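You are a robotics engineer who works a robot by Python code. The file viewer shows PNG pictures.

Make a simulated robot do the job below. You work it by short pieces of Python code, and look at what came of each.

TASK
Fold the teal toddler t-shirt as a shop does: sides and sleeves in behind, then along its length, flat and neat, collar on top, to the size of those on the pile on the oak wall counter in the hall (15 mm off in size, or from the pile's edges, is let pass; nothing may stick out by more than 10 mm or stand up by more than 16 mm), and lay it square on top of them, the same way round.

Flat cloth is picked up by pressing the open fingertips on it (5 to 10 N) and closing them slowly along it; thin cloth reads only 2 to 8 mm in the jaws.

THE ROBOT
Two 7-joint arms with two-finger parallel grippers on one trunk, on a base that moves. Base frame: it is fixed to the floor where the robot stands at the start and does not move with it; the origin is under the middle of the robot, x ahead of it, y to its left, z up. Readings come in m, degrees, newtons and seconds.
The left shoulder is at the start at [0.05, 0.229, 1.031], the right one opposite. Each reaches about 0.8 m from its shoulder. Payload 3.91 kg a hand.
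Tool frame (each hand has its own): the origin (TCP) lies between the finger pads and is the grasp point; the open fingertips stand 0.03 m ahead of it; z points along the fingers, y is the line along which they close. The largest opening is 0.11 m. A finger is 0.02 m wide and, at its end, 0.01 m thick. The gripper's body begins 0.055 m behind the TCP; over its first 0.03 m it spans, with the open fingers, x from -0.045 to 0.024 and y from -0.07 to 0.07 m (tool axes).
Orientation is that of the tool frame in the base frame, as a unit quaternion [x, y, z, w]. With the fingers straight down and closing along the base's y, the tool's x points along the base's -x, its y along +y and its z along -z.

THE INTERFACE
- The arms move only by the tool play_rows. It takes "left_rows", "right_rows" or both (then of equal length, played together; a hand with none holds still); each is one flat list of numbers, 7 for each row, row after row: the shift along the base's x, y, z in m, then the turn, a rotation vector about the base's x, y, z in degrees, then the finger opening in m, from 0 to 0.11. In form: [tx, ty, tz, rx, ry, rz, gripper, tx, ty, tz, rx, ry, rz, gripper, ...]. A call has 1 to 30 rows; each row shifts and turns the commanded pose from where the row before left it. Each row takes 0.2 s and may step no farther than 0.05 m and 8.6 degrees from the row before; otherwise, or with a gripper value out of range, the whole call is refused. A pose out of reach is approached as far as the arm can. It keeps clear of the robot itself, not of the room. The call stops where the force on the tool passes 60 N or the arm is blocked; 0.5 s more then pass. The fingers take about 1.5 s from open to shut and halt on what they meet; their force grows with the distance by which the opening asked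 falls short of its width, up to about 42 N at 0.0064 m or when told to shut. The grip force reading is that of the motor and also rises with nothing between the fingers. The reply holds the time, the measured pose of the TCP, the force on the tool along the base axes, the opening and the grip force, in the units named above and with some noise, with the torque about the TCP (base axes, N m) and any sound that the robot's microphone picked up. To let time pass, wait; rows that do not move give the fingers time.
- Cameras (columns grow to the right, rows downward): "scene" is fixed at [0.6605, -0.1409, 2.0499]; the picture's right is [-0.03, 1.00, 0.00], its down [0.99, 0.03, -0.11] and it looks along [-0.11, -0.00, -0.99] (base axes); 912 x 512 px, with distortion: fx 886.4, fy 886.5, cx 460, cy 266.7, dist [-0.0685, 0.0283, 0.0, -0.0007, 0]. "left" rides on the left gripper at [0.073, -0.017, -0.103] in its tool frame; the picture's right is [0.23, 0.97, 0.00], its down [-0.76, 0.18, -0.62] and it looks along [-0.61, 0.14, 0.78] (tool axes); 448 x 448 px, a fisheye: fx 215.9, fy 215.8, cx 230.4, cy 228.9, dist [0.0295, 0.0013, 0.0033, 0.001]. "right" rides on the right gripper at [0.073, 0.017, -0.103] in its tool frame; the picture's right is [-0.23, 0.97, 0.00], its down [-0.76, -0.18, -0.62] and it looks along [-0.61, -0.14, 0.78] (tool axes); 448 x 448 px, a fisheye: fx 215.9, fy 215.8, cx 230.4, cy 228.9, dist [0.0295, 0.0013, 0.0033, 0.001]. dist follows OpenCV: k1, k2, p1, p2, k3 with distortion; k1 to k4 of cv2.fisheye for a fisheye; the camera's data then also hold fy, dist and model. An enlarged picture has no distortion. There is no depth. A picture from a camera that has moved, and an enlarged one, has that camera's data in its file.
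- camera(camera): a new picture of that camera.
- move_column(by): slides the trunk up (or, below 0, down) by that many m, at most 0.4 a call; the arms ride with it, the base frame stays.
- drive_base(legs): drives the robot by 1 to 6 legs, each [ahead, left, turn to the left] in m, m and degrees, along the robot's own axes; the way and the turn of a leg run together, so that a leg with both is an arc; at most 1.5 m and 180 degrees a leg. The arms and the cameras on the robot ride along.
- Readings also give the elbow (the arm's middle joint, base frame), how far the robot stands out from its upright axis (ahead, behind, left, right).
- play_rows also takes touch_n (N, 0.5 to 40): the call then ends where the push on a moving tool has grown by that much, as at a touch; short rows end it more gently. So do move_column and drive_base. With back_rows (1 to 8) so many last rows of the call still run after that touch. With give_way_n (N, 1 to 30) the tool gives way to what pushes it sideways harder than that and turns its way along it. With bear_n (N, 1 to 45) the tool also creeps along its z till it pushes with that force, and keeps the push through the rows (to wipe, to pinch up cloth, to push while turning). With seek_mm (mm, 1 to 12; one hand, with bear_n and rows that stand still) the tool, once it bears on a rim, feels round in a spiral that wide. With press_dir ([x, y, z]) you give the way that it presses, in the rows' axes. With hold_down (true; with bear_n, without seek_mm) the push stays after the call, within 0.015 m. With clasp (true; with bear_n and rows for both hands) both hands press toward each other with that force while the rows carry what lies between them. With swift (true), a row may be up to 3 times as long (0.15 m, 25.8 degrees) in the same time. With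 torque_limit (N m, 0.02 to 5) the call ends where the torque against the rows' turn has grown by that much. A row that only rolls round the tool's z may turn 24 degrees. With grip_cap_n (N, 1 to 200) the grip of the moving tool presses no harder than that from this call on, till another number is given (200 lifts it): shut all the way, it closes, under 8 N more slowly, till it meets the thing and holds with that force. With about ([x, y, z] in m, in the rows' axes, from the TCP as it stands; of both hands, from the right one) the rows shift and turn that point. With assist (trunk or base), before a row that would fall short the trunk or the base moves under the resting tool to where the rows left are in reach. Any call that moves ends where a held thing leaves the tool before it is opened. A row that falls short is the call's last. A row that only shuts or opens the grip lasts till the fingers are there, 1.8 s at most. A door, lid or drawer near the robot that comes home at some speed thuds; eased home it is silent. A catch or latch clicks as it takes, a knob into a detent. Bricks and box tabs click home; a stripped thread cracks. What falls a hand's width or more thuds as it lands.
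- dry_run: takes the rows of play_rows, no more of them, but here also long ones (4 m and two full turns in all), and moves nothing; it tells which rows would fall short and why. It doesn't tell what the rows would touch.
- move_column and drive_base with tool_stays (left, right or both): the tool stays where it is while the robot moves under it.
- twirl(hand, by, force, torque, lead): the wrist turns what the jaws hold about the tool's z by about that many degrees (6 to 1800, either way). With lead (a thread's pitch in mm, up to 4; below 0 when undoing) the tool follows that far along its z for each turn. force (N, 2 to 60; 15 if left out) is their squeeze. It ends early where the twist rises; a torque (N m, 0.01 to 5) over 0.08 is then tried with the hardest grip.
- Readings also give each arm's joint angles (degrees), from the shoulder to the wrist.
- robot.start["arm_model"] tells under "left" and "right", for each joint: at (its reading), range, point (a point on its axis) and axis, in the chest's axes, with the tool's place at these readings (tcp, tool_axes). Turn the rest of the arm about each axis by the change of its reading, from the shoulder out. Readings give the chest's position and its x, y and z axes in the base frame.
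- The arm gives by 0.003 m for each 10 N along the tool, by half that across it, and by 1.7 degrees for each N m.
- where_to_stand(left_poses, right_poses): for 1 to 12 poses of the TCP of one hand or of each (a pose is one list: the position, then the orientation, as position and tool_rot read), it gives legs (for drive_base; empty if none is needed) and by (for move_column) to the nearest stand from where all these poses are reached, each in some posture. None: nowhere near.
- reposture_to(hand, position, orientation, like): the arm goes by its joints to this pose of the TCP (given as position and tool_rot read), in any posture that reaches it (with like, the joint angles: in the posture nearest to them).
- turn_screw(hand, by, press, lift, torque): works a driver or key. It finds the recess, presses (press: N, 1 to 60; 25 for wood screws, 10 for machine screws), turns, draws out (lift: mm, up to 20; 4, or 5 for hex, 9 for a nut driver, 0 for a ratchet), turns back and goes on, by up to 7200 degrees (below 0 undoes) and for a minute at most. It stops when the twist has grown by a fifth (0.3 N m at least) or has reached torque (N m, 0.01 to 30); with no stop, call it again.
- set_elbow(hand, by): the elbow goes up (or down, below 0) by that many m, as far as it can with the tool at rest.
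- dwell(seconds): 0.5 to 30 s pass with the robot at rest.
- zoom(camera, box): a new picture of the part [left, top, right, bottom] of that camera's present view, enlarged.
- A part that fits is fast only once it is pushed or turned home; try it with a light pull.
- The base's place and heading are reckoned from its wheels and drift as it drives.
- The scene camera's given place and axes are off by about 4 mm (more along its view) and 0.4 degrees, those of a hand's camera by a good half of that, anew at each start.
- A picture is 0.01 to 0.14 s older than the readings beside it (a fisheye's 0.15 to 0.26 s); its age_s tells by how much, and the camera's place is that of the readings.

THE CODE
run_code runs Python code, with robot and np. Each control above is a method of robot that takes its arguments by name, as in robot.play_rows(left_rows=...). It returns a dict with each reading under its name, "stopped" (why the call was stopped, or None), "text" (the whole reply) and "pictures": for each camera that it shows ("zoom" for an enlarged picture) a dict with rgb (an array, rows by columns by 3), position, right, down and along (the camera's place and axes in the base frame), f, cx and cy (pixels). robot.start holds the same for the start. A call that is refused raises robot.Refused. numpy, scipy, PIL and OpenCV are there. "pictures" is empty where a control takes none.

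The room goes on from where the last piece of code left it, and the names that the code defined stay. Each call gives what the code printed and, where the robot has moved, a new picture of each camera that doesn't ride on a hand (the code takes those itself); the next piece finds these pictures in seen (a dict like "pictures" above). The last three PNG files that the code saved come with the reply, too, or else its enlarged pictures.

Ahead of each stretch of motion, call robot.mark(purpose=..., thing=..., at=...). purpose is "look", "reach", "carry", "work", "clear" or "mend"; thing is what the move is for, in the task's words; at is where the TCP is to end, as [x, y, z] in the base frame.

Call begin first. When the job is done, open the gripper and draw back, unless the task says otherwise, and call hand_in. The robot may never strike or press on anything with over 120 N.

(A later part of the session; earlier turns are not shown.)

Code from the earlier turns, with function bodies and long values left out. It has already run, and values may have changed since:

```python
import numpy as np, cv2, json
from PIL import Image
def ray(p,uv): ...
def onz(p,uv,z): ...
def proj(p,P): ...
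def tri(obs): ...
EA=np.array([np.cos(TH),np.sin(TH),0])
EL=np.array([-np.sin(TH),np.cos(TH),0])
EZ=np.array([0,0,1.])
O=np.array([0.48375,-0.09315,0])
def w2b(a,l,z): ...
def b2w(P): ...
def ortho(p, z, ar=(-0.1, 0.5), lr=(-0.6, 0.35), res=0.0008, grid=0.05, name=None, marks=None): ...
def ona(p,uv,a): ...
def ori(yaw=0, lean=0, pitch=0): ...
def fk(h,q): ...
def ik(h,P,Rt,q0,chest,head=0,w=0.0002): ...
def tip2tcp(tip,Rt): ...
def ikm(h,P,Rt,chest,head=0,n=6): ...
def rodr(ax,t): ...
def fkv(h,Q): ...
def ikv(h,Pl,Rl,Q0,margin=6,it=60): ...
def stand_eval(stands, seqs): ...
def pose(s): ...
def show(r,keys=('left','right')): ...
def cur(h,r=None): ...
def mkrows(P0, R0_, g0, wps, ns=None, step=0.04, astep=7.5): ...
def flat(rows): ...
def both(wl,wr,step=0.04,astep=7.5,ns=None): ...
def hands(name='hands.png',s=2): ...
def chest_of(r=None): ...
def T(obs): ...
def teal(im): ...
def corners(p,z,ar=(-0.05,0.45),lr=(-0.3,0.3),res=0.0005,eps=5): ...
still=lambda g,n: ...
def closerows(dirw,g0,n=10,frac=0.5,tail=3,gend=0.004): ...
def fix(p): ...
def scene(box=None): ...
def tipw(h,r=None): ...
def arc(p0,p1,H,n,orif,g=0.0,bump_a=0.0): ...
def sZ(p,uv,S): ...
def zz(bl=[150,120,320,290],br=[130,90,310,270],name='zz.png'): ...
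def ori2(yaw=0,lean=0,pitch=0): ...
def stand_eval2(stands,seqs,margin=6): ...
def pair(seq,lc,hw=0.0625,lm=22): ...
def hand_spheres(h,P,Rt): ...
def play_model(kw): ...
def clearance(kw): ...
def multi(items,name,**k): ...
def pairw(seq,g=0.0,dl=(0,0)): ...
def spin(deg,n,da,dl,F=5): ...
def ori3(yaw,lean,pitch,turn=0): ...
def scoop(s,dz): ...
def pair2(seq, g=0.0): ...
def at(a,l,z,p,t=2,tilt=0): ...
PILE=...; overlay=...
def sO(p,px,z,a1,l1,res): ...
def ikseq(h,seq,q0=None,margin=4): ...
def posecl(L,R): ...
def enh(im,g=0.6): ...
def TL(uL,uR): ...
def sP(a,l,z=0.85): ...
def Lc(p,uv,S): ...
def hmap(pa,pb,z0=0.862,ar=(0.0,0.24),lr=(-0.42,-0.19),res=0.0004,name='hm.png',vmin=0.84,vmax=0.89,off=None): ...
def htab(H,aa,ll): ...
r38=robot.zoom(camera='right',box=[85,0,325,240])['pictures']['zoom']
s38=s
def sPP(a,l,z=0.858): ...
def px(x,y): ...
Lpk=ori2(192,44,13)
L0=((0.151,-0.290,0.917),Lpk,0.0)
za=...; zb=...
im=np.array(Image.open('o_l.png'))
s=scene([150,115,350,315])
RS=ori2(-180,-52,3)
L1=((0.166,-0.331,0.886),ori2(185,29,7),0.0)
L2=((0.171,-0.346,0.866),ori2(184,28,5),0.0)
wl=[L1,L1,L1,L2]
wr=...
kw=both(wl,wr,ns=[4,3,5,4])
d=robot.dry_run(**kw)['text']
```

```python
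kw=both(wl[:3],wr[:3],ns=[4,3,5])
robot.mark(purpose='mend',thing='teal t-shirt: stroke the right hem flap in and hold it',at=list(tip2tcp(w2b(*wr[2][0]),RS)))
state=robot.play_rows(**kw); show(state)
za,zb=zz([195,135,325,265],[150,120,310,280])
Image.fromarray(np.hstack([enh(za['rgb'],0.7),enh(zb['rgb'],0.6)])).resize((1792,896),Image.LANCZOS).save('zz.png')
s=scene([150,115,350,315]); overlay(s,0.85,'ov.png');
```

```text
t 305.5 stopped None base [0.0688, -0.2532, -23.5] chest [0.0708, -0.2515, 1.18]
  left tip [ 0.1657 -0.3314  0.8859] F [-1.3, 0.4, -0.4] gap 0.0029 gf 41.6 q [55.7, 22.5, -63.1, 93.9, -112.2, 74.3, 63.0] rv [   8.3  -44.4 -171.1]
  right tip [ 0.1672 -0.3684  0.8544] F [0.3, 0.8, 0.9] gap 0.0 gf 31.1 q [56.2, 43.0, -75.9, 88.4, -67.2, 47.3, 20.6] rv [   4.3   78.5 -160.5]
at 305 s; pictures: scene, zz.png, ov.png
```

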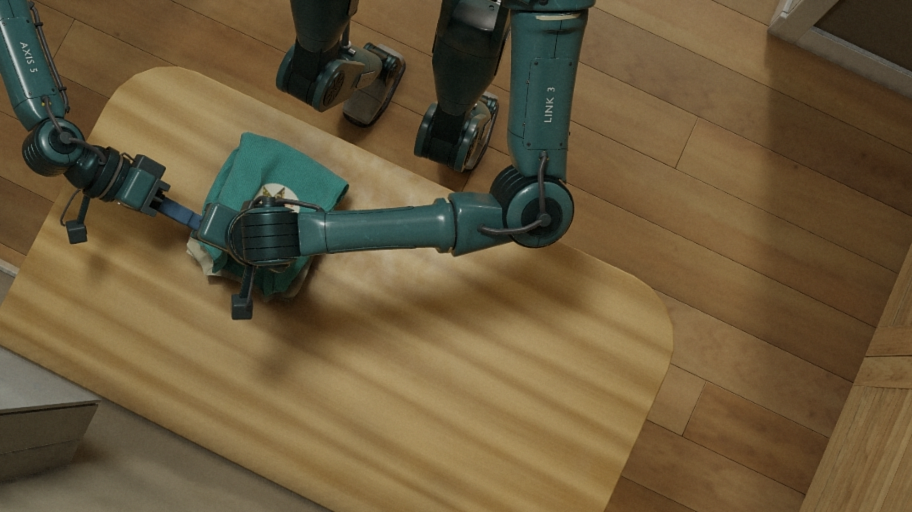

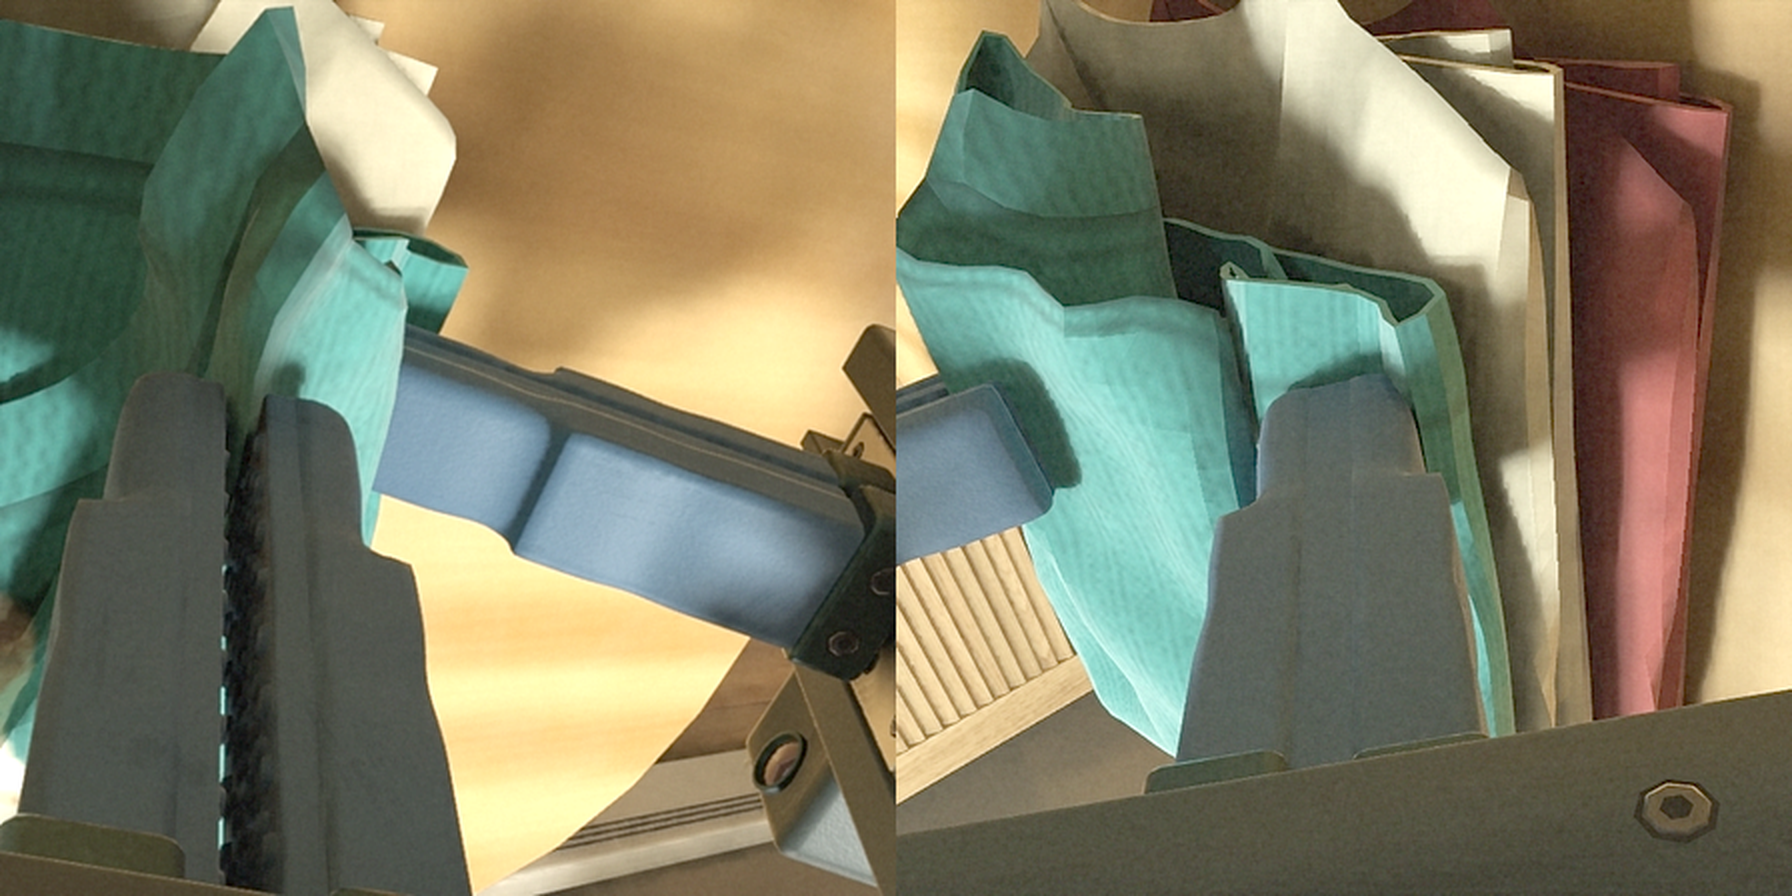

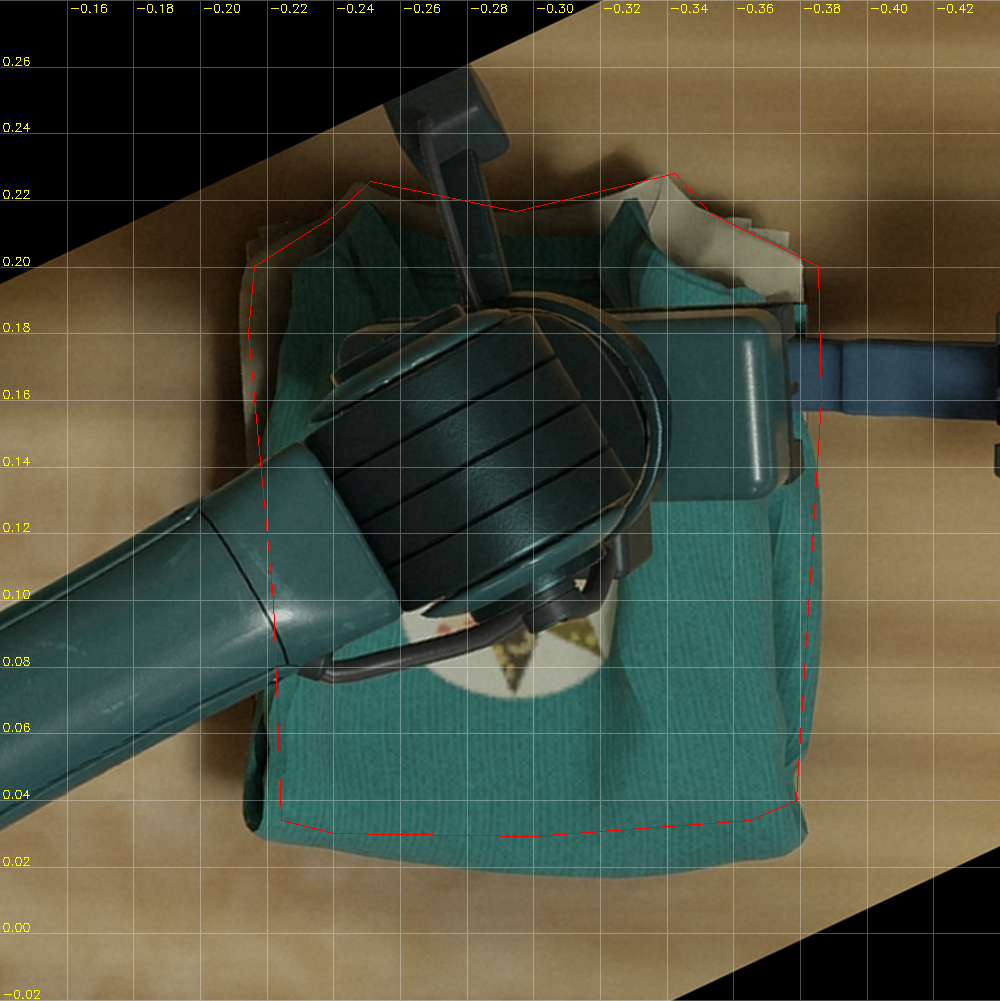

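```python
wl=[((0.164,-0.329,0.895),ori2(185,31,7),0.0),((0.164,-0.329,0.895),ori2(185,31,7),0.0),((0.167,-0.346,0.892),ori2(184,31,6),0.0)]
wr=[((0.167,-0.368,0.8535),RS,0.0),((0.167,-0.353,0.8535),RS,0.0),((0.167,-0.353,0.8535),RS,0.0)]
kw=both(wl,wr,ns=[2,4,3]); d=robot.dry_run(**kw)['text']; print(d,clearance(kw))
if d.startswith('every'):
    state=robot.play_rows(**kw); show(state)
    za,zb=zz([195,135,325,265],[150,120,310,280])
    Image.fromarray(np.hstack([enh(za['rgb'],0.7),enh(zb['rgb'],0.6)])).resize((1792,896),Image.LANCZOS).save('zz.png')
```

```text
every row is in reach hands 0.021 (row 9), wall 0.175
t 307.7 stopped None base [0.0688, -0.2532, -23.5] chest [0.0709, -0.2514, 1.18]
  left tip [ 0.1665 -0.3462  0.892 ] F [-1.1, -0.1, -0.3] gap 0.0029 gf 42.3 q [56.0, 20.7, -62.6, 92.2, -110.9, 73.6, 61.9] rv [   7.2  -47.5 -171. ]
  right tip [ 0.1668 -0.3538  0.8532] F [0.2, 0.6, 0.8] gap 0.0 gf 31.2 q [56.6, 41.0, -76.6, 87.8, -68.3, 46.7, 21.8] rv [   3.9   78.3 -160.2]
at 308 s; pictures: scene, zz.png
```

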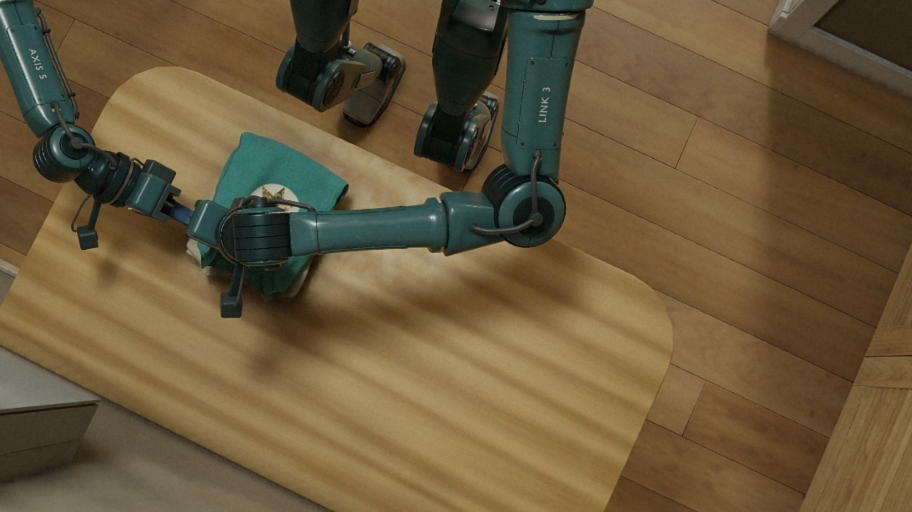

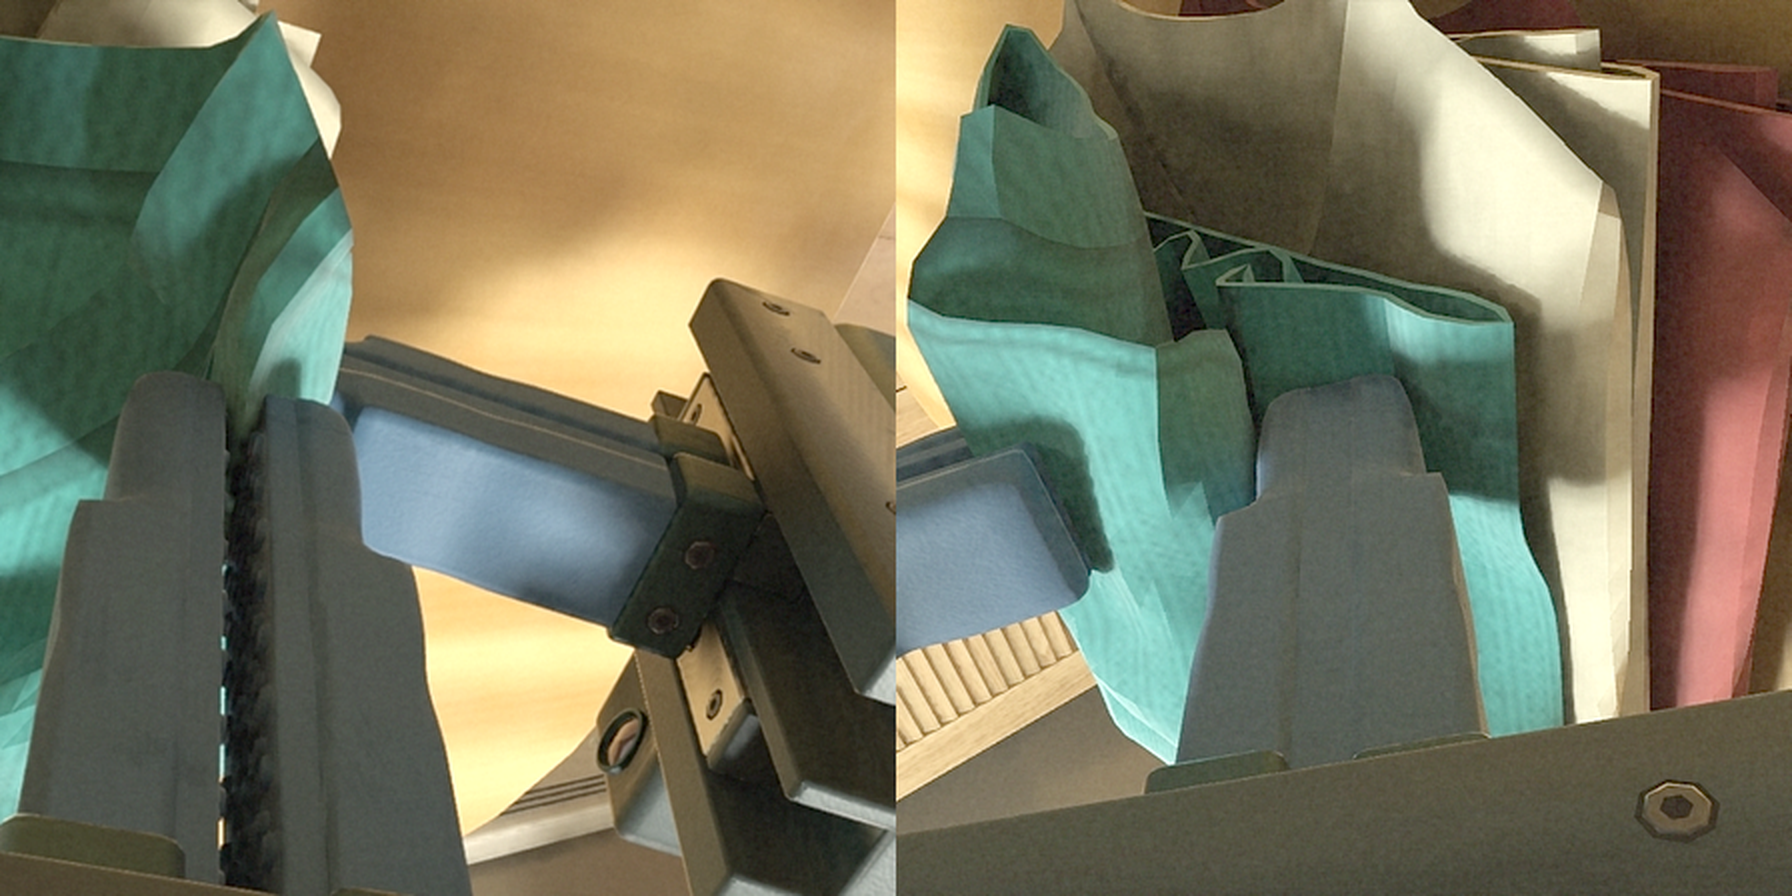

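```python
Lh=((0.167,-0.346,0.892),ori2(184,31,6),0.0)
wl=[Lh,Lh,((0.168,-0.348,0.886),ori2(183,23,5),0.0),((0.171,-0.350,0.872),ori2(181,9,3),0.0),((0.173,-0.351,0.859),ori2(180,1,1),0.0)]
wr=[((0.167,-0.356,0.862),RS,0.0),((0.168,-0.385,0.873),RS,0.0),((0.170,-0.43,0.882),ori2(-182,-47,2),0.07),((0.173,-0.47,0.885),ori2(-184,-42,2),0.07),((0.175,-0.49,0.885),ori2(-186,-38,1),0.07)]
kw=both(wl,wr,ns=[2,3,2,3,3]); d=robot.dry_run(**kw)['text']; print(d,clearance(kw))
if d.startswith('every'):
    robot.mark(purpose='mend',thing='teal t-shirt: lay the right shoulder back',at=list(tip2tcp(w2b(*wl[-1][0]),wl[-1][1])))
    state=robot.play_rows(**kw); show(state)
    za,zb=zz([175,135,305,265],[110,110,220,220])
    Image.fromarray(np.hstack([enh(za['rgb'],0.7),enh(zb['rgb'],0.6)])).resize((1792,896),Image.LANCZOS).save('zz.png')
```

```text
every row is in reach hands 0.018 (row 2), wall 0.167
t 310.8 stopped None base [0.0688, -0.2531, -23.5] chest [0.0709, -0.2513, 1.18]
  left tip [ 0.173  -0.351   0.8594] F [-0.6, 0.3, 0.4] gap 0.0029 gf 41.9 q [67.5, 2.9, -75.7, 71.1, -115.9, 92.6, 64.3] rv [   1.5   -2.1 -179.9]
  right tip [ 0.1752 -0.4895  0.8852] F [0.4, 1.1, 0.6] gap 0.0701 gf 0.1 q [65.3, 54.0, -76.9, 89.3, -70.1, 62.9, 29.6] rv [  1.6 -56.9 165.2]
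at 311 s; pictures: scene, zz.png
```

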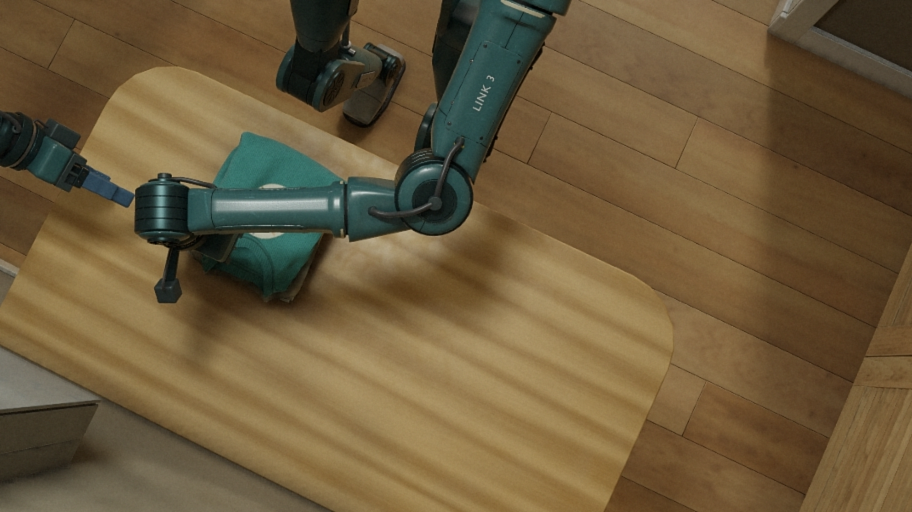

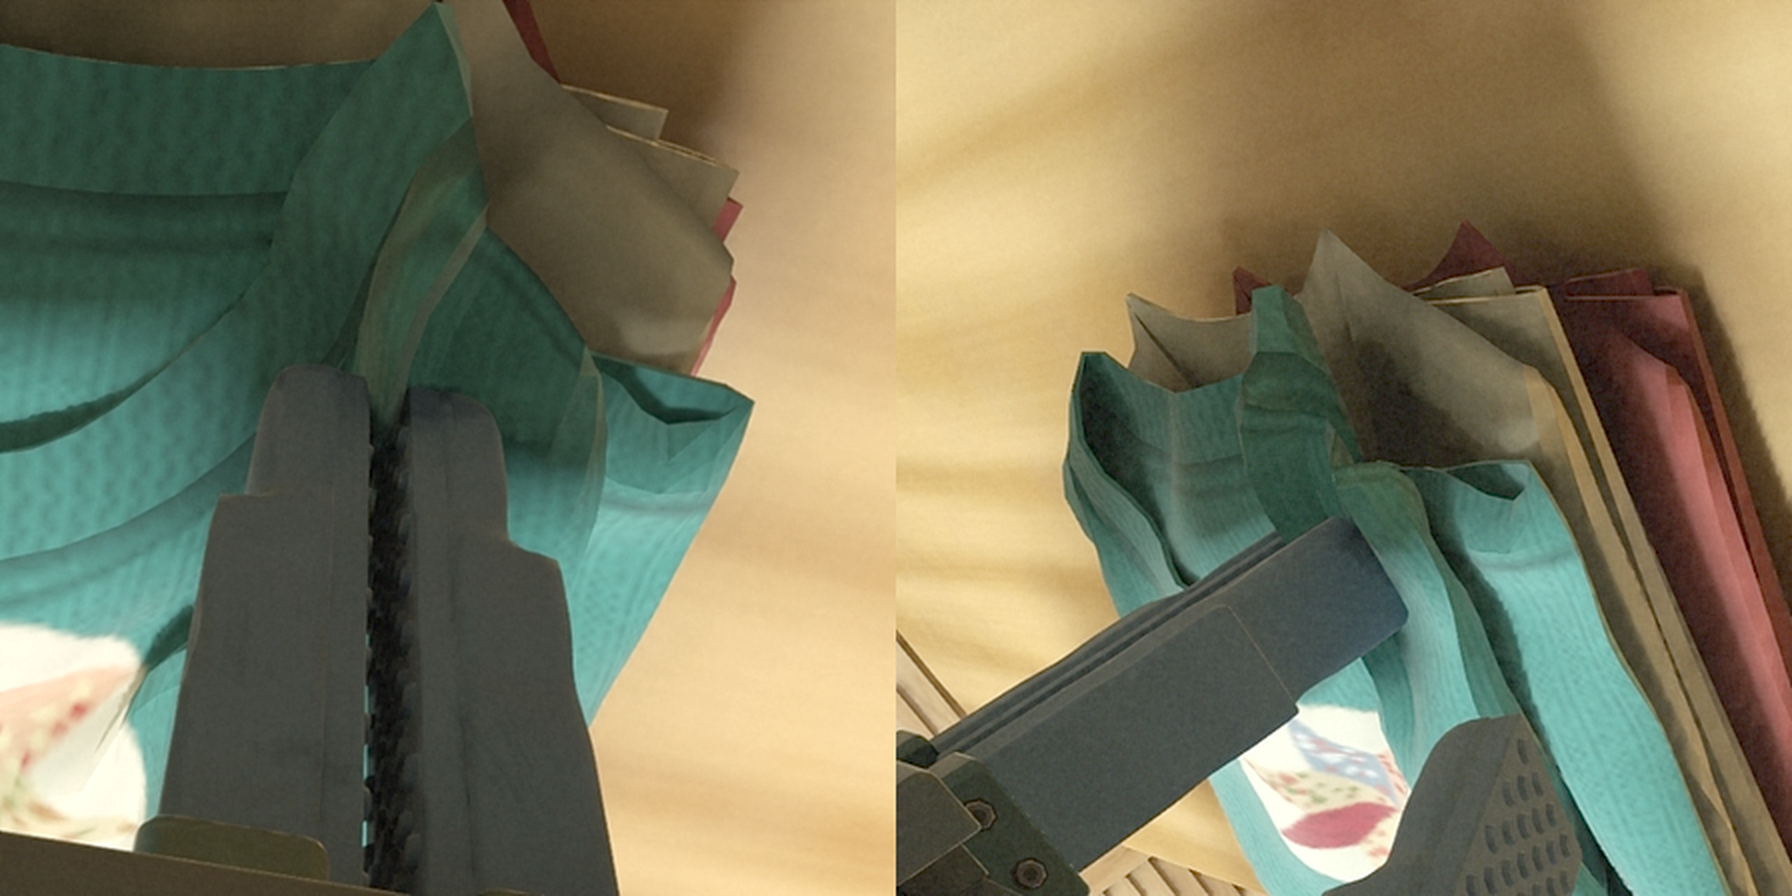

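```python
for k,(a_,b_) in {'hem corner':((753,402),(1532-896,461)),'pile hem':((739,172),(1545-896,287)),'pile sh':((733,262),(1543-896,378)),'red':((742,205),(1686-896,292)),'collar roll':((587,347),(1412-896,478)),'loop top':((668,421),(1512-896,497))}.items():
    print(k,T([(za,sZ(za,a_,896)),(zb,sZ(zb,b_,896))]))
ortho(za,0.85,(0.10,0.23),(-0.43,-0.30),0.00015,0.01,'o_l.png'); im=np.array(Image.open('o_l.png')); Image.fromarray(enh(im,0.7)).save('o_l.png')
```

```text
hem corner (array([ 0.1865, -0.394 ,  0.848 ]), [array([  5.3, -19.3]), array([ 1.9, 15.1])])
pile hem (array([ 0.2062, -0.3895,  0.8278]), [array([  6.3, -19.6]), array([ 3.6, 15.4])])
pile sh (array([ 0.1965, -0.3901,  0.8357]), [array([  3.8, -13. ]), array([ 2. , 10.1])])
red (array([ 0.1969, -0.3987,  0.8082]), [array([  5.2, -16.4]), array([ 2.5, 14.3])])
collar roll (array([ 0.1898, -0.3707,  0.8549]), [array([  3. , -12.9]), array([1.5, 8.8])])
loop top (array([ 0.1815, -0.3849,  0.8485]), [array([  4.1, -16.7]), array([ 1.4, 12.5])])
at 311 s; pictures: o_l.png
```

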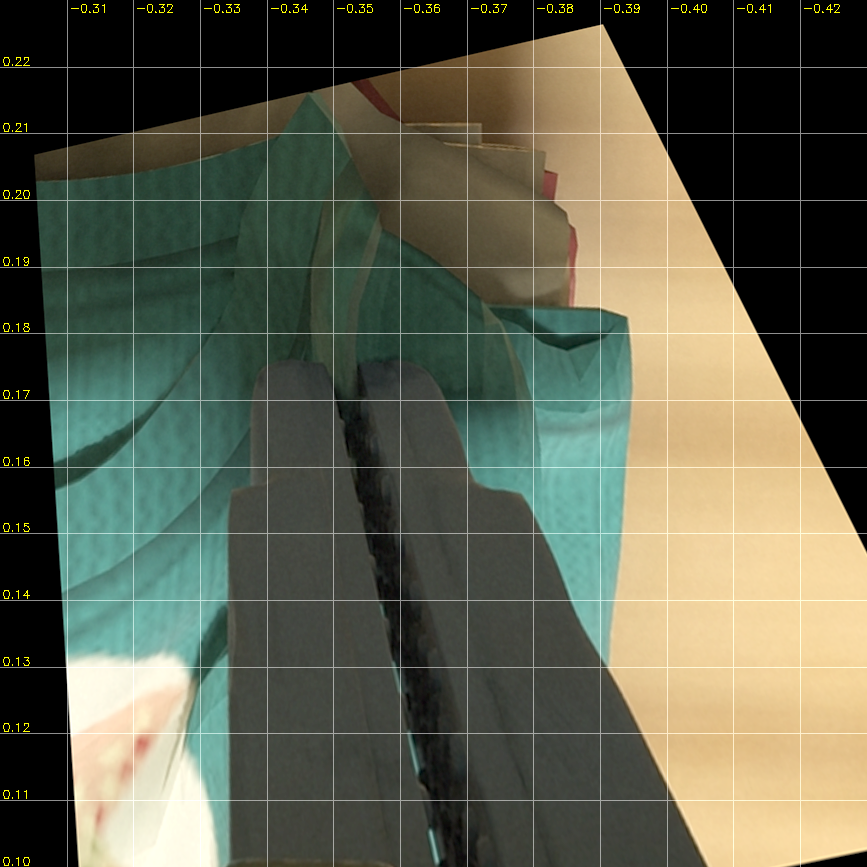

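```python
R_=ori2(180,-2,1)
wl=[((0.173,-0.351,0.8545),R_,0.0),((0.173,-0.3545,0.8545),R_,0.010),((0.173,-0.358,0.8545),R_,0.017),((0.173,-0.3615,0.854),R_,0.024),((0.173,-0.3645,0.854),R_,0.030),((0.173,-0.3645,0.854),R_,0.030),((0.173,-0.3645,0.880),ori2(180,0,1),0.030),((0.178,-0.262,0.905),ori2(180,14,1),0.03)]
kw=both(wl,None,ns=[2,1,1,1,1,1,3,4]); d=robot.dry_run(**kw)['text']; print(d)
if d.startswith('every'):
    robot.mark(purpose='clear',thing='teal t-shirt: right shoulder',at=list(tip2tcp(w2b(*wl[-1][0]),wl[-1][1])))
    state=robot.play_rows(**kw); show(state)
    za,zb=zz([150,110,370,330],[100,100,230,230]); l45z,r45z=za,zb
    Image.fromarray(np.hstack([enh(za['rgb'],0.7),enh(zb['rgb'],0.6)])).resize((1792,896),Image.LANCZOS).save('zz.png')
    s=scene([160,115,360,315]); overlay(s,0.855,'ov.png')
```

```text
every row is in reach
t 316.8 stopped None base [0.0688, -0.2532, -23.6] chest [0.0709, -0.2515, 1.18]
  left tip [ 0.1785 -0.2622  0.9041] F [-0.8, -0.2, 0.2] gap 0.0301 gf 0.0 q [64.8, 24.1, -65.9, 89.1, -107.1, 89.4, 57.9] rv [ -1.8  21.9 178.4]
  right tip [ 0.1751 -0.4896  0.885 ] F [0.5, 1.0, 0.5] gap 0.0701 gf 0.0 q [65.3, 54.0, -76.9, 89.3, -70.1, 62.8, 29.6] rv [  1.6 -56.9 165.2]
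at 317 s; pictures: scene, zz.png, ov.png
```

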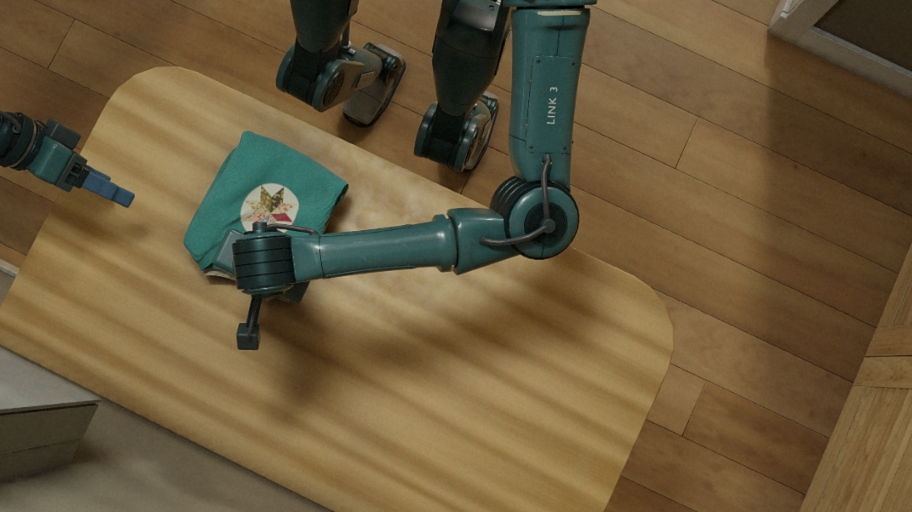

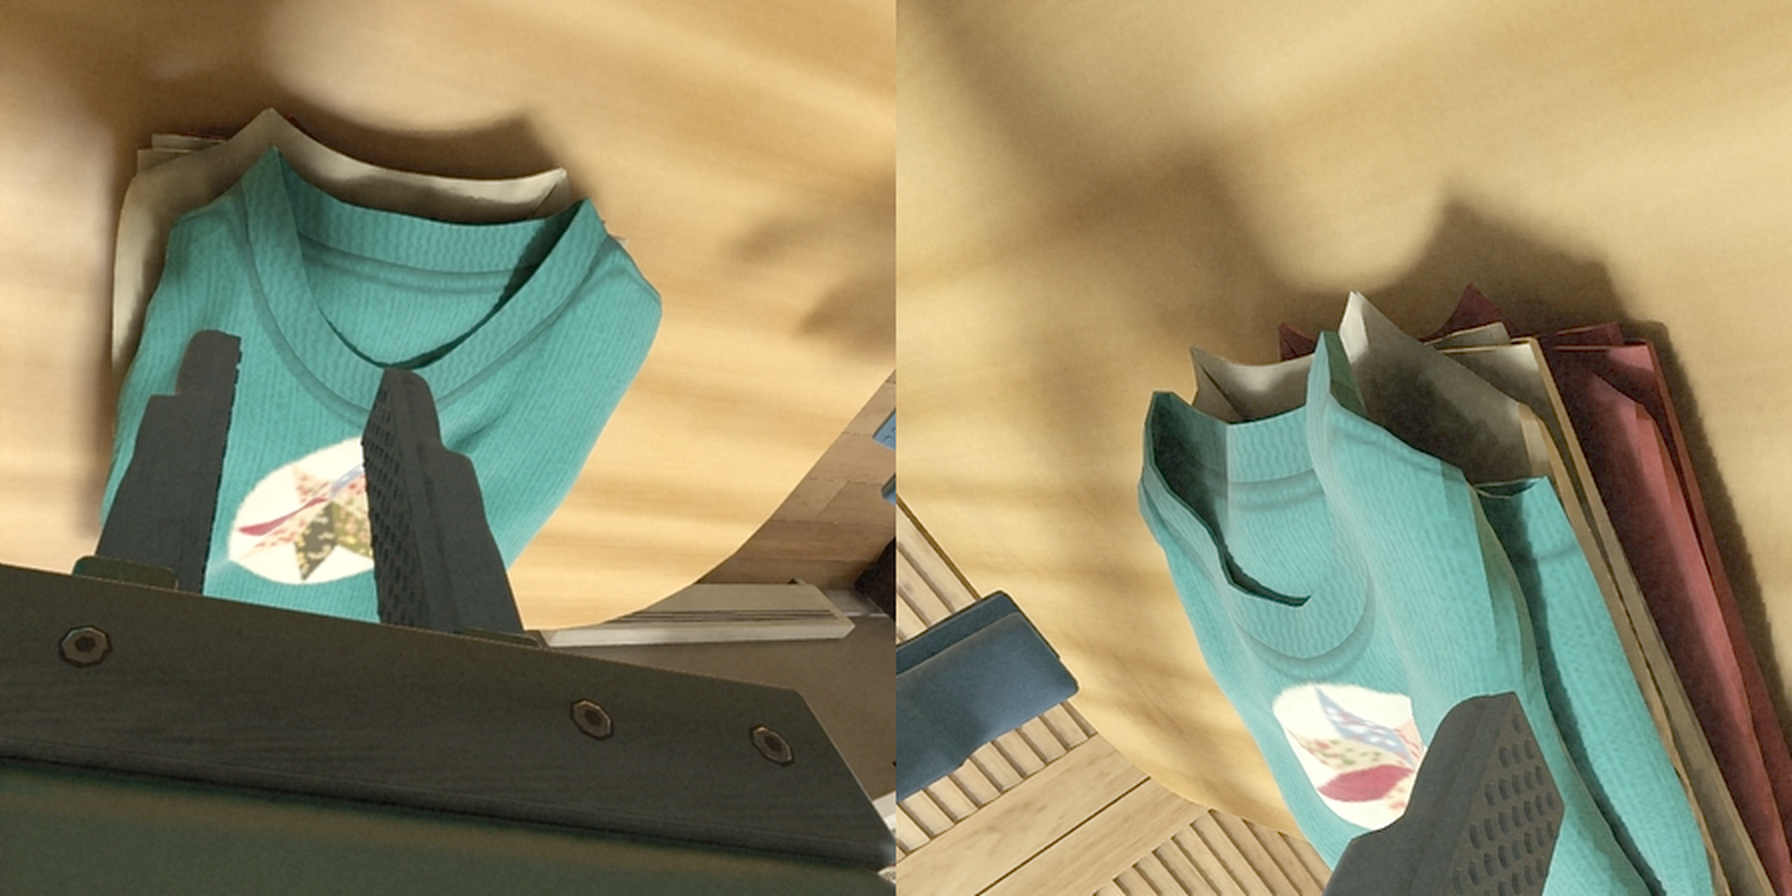

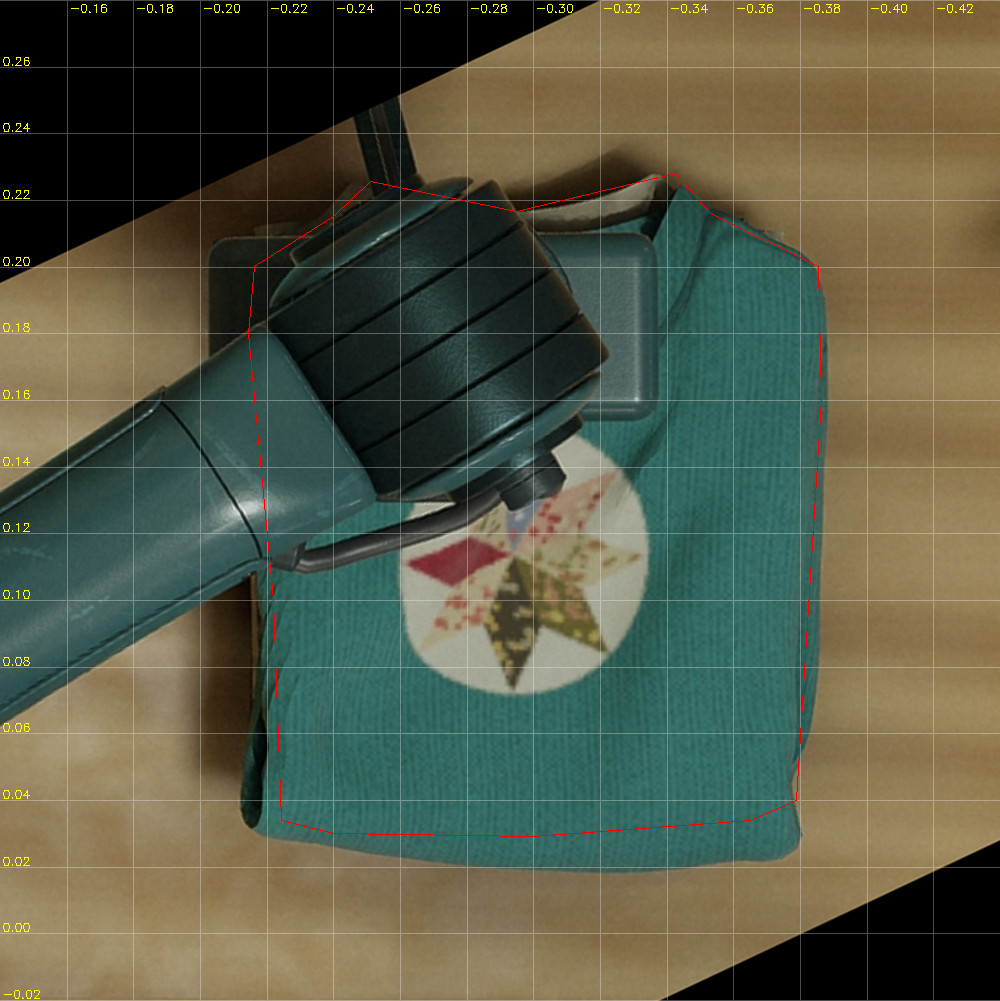

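```python
def sweep(pics,ar=(0.0,0.24),lr=(-0.41,-0.20),res=0.0004,zs=np.arange(0.835,0.900,0.001),win=9,name='hm.png',offs=None,vmin=0.845,vmax=0.885):
    a=np.arange(ar[1],ar[0],-res); l=np.arange(lr[1],lr[0],-res); Aa,Ll=np.meshgrid(a,l,indexing='ij')
    G=[]
    for p in pics:
        g=np.log(cv2.cvtColor(p['rgb'],cv2.COLOR_RGB2GRAY).astype(np.float32)+8); G.append(g)
    offs=offs or [np.zeros(3)]*len(pics)
    def warp(k,z):
        st=8; P=O+(Aa[::st,::st,None]+offs[k][0])*EA+(Ll[::st,::st,None]+offs[k][1])*EL+(z+offs[k][2])*EZ
        uv=proj(pics[k],P.reshape(-1,3)).reshape(P.shape[:2]+(2,)).astype(np.float32)
        yy,xx=np.meshgrid(np.arange(len(a),dtype=np.float32)/st,np.arange(len(l),dtype=np.float32)/st,indexing='ij')
        u=cv2.remap(uv,xx,yy,cv2.INTER_LINEAR,borderMode=cv2.BORDER_REPLICATE)
        g=cv2.remap(G[k],u[...,0],u[...,1],cv2.INTER_LINEAR)
        g=cv2.GaussianBlur(g,(0,0),0.9)-cv2.GaussianBlur(g,(0,0),5)
        return g/(np.sqrt(cv2.GaussianBlur(g*g,(0,0),4))+0.003)
    S=[]
    for z in zs:
        W=[warp(k,z) for k in range(len(pics))]; sc=0
        for k in range(1,len(pics)):
            sc=sc+cv2.GaussianBlur(W[0]*W[k],(0,0),win)/np.sqrt(cv2.GaussianBlur(W[0]**2,(0,0),win)*cv2.GaussianBlur(W[k]**2,(0,0),win)+1e-6)
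        S.append(sc/(len(pics)-1))
    S=np.array(S); Z=zs[S.argmax(0)]; C=S.max(0)
    col=cv2.applyColorMap(np.uint8(np.clip((Z-vmin)/(vmax-vmin),0,1)*255),cv2.COLORMAP_TURBO)[...,::-1].astype(float)
    col*=np.clip((C-0.15)/0.2,0,1)[...,None]
    if name: Image.fromarray(np.hstack([ortho(pics[0],0.86,ar,lr,res,0),np.uint8(col)])).resize((len(l)*3,int(len(a)*1.5))).save(name)
    return dict(Z=Z,C=C,a=a,l=l)
def htab(H,aa,ll,cmin=0.3):
    print('   l:  '+' '.join('%6.3f'%x for x in ll))
    for a_ in aa:
        i=np.argmin(abs(H['a']-a_)); o=[]
        for x in ll:
            j=np.argmin(abs(H['l']-x)); z=H['Z'][i-6:i+7,j-6:j+7]; c=H['C'][i-6:i+7,j-6:j+7]
            o.append('%6.3f'%np.median(z[c>cmin]) if (c>cmin).sum()>20 else '   -  ')
        print('a %.3f '%a_+' '.join(o))
import time; t0=time.time()
H=sweep([s38,r38]); htab(H,np.arange(0.19,0.02,-0.02),np.arange(-0.23,-0.39,-0.015)); print(time.time()-t0)
```

```text
l:  -0.230 -0.245 -0.260 -0.275 -0.290 -0.305 -0.320 -0.335 -0.350 -0.365 -0.380
a 0.190  0.846  0.856  0.855  0.853  0.855  0.897  0.849  0.849  0.860    -    0.856
a 0.170  0.848  0.850  0.854  0.867  0.865  0.835  0.887  0.900  0.881    -    0.898
a 0.150  0.864  0.884  0.896  0.870  0.870  0.867  0.847    -      -      -    0.884
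a 0.130    -      -    0.873  0.871  0.867  0.865  0.864  0.859  0.858    -    0.885
a 0.110    -    0.897  0.874  0.866  0.858  0.860  0.865  0.862  0.865  0.865  0.864
a 0.090    -      -    0.866  0.862  0.856  0.856  0.862  0.865  0.866  0.867  0.864
a 0.070  0.886    -      -      -    0.857  0.859  0.862  0.865  0.866  0.867  0.862
a 0.050    -      -      -      -    0.858  0.859  0.842  0.869  0.872  0.873  0.862
a 0.030  0.896  0.882  0.875    -    0.858  0.860    -      -      -    0.859  0.857
2.2827839851379395
at 317 s; pictures: hm.png
```

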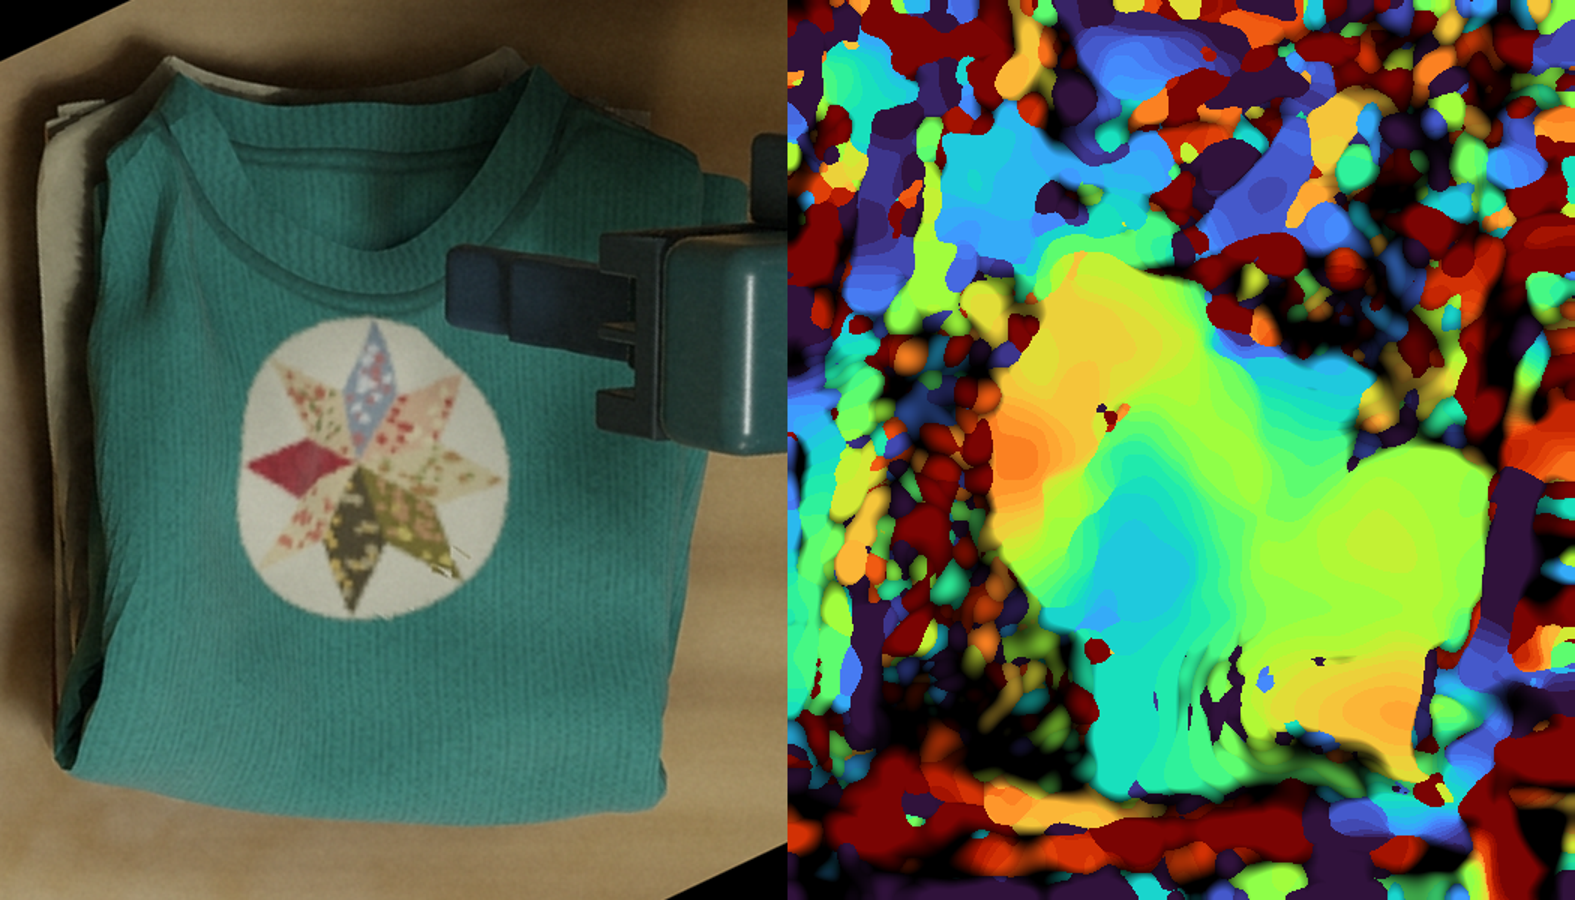

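```python
show(state)
import inspect
p=scene([160,115,360,315])
```

```text
t 316.8 stopped None base [0.0688, -0.2532, -23.6] chest [0.0709, -0.2515, 1.18]
  left tip [ 0.1785 -0.2622  0.9041] F [-0.8, -0.2, 0.2] gap 0.0301 gf 0.0 q [64.8, 24.1, -65.9, 89.1, -107.1, 89.4, 57.9] rv [ -1.8  21.9 178.4]
  right tip [ 0.1751 -0.4896  0.885 ] F [0.5, 1.0, 0.5] gap 0.0701 gf 0.0 q [65.3, 54.0, -76.9, 89.3, -70.1, 62.8, 29.6] rv [  1.6 -56.9 165.2]
at 317 s; pictures: 562_zoom.png
```

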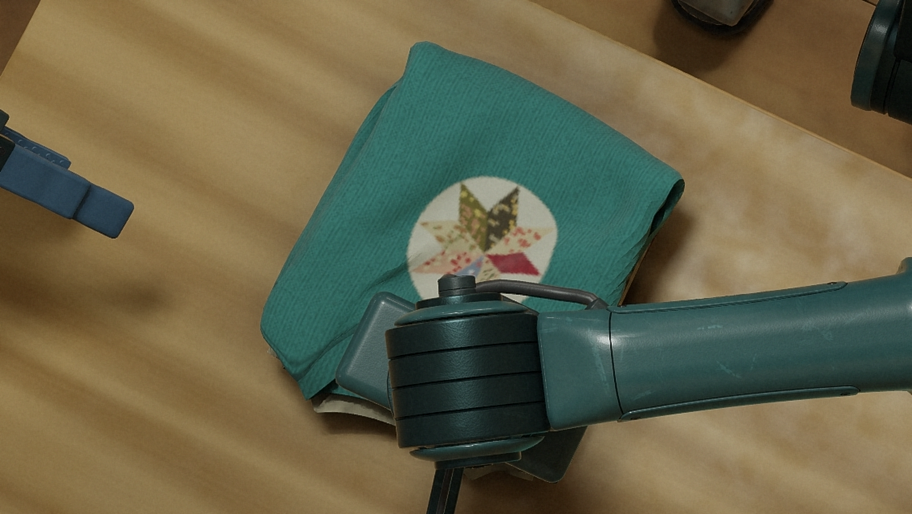

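```python
l,rr=hands()
za,zb=zz([110,90,350,330],[110,70,350,310])
print(PILE)
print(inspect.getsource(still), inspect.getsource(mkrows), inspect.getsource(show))
```

```text
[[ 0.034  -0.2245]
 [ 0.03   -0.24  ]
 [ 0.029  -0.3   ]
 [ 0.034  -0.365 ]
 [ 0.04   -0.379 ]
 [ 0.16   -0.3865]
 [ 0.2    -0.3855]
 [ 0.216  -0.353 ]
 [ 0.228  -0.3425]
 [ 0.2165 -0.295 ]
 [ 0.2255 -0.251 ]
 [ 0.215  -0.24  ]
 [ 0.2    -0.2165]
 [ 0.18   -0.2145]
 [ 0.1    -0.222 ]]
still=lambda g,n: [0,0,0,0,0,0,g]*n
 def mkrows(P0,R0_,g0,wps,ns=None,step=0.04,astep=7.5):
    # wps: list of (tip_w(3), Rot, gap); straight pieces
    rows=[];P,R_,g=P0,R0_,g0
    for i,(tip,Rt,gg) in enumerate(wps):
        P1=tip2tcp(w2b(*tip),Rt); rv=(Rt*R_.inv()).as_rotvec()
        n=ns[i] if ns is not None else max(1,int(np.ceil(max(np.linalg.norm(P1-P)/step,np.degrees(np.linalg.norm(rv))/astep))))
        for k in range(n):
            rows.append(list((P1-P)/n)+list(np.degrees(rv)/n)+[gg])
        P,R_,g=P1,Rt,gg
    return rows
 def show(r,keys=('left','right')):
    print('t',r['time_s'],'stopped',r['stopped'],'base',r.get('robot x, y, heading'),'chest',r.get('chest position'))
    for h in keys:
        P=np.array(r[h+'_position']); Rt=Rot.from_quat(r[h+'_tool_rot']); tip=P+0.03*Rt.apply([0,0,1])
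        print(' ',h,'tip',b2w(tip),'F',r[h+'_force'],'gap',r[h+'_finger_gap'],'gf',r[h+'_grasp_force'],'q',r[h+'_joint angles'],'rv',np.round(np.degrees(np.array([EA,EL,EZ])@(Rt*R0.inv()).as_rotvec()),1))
at 317 s; pictures: hands.png, zz.png
```

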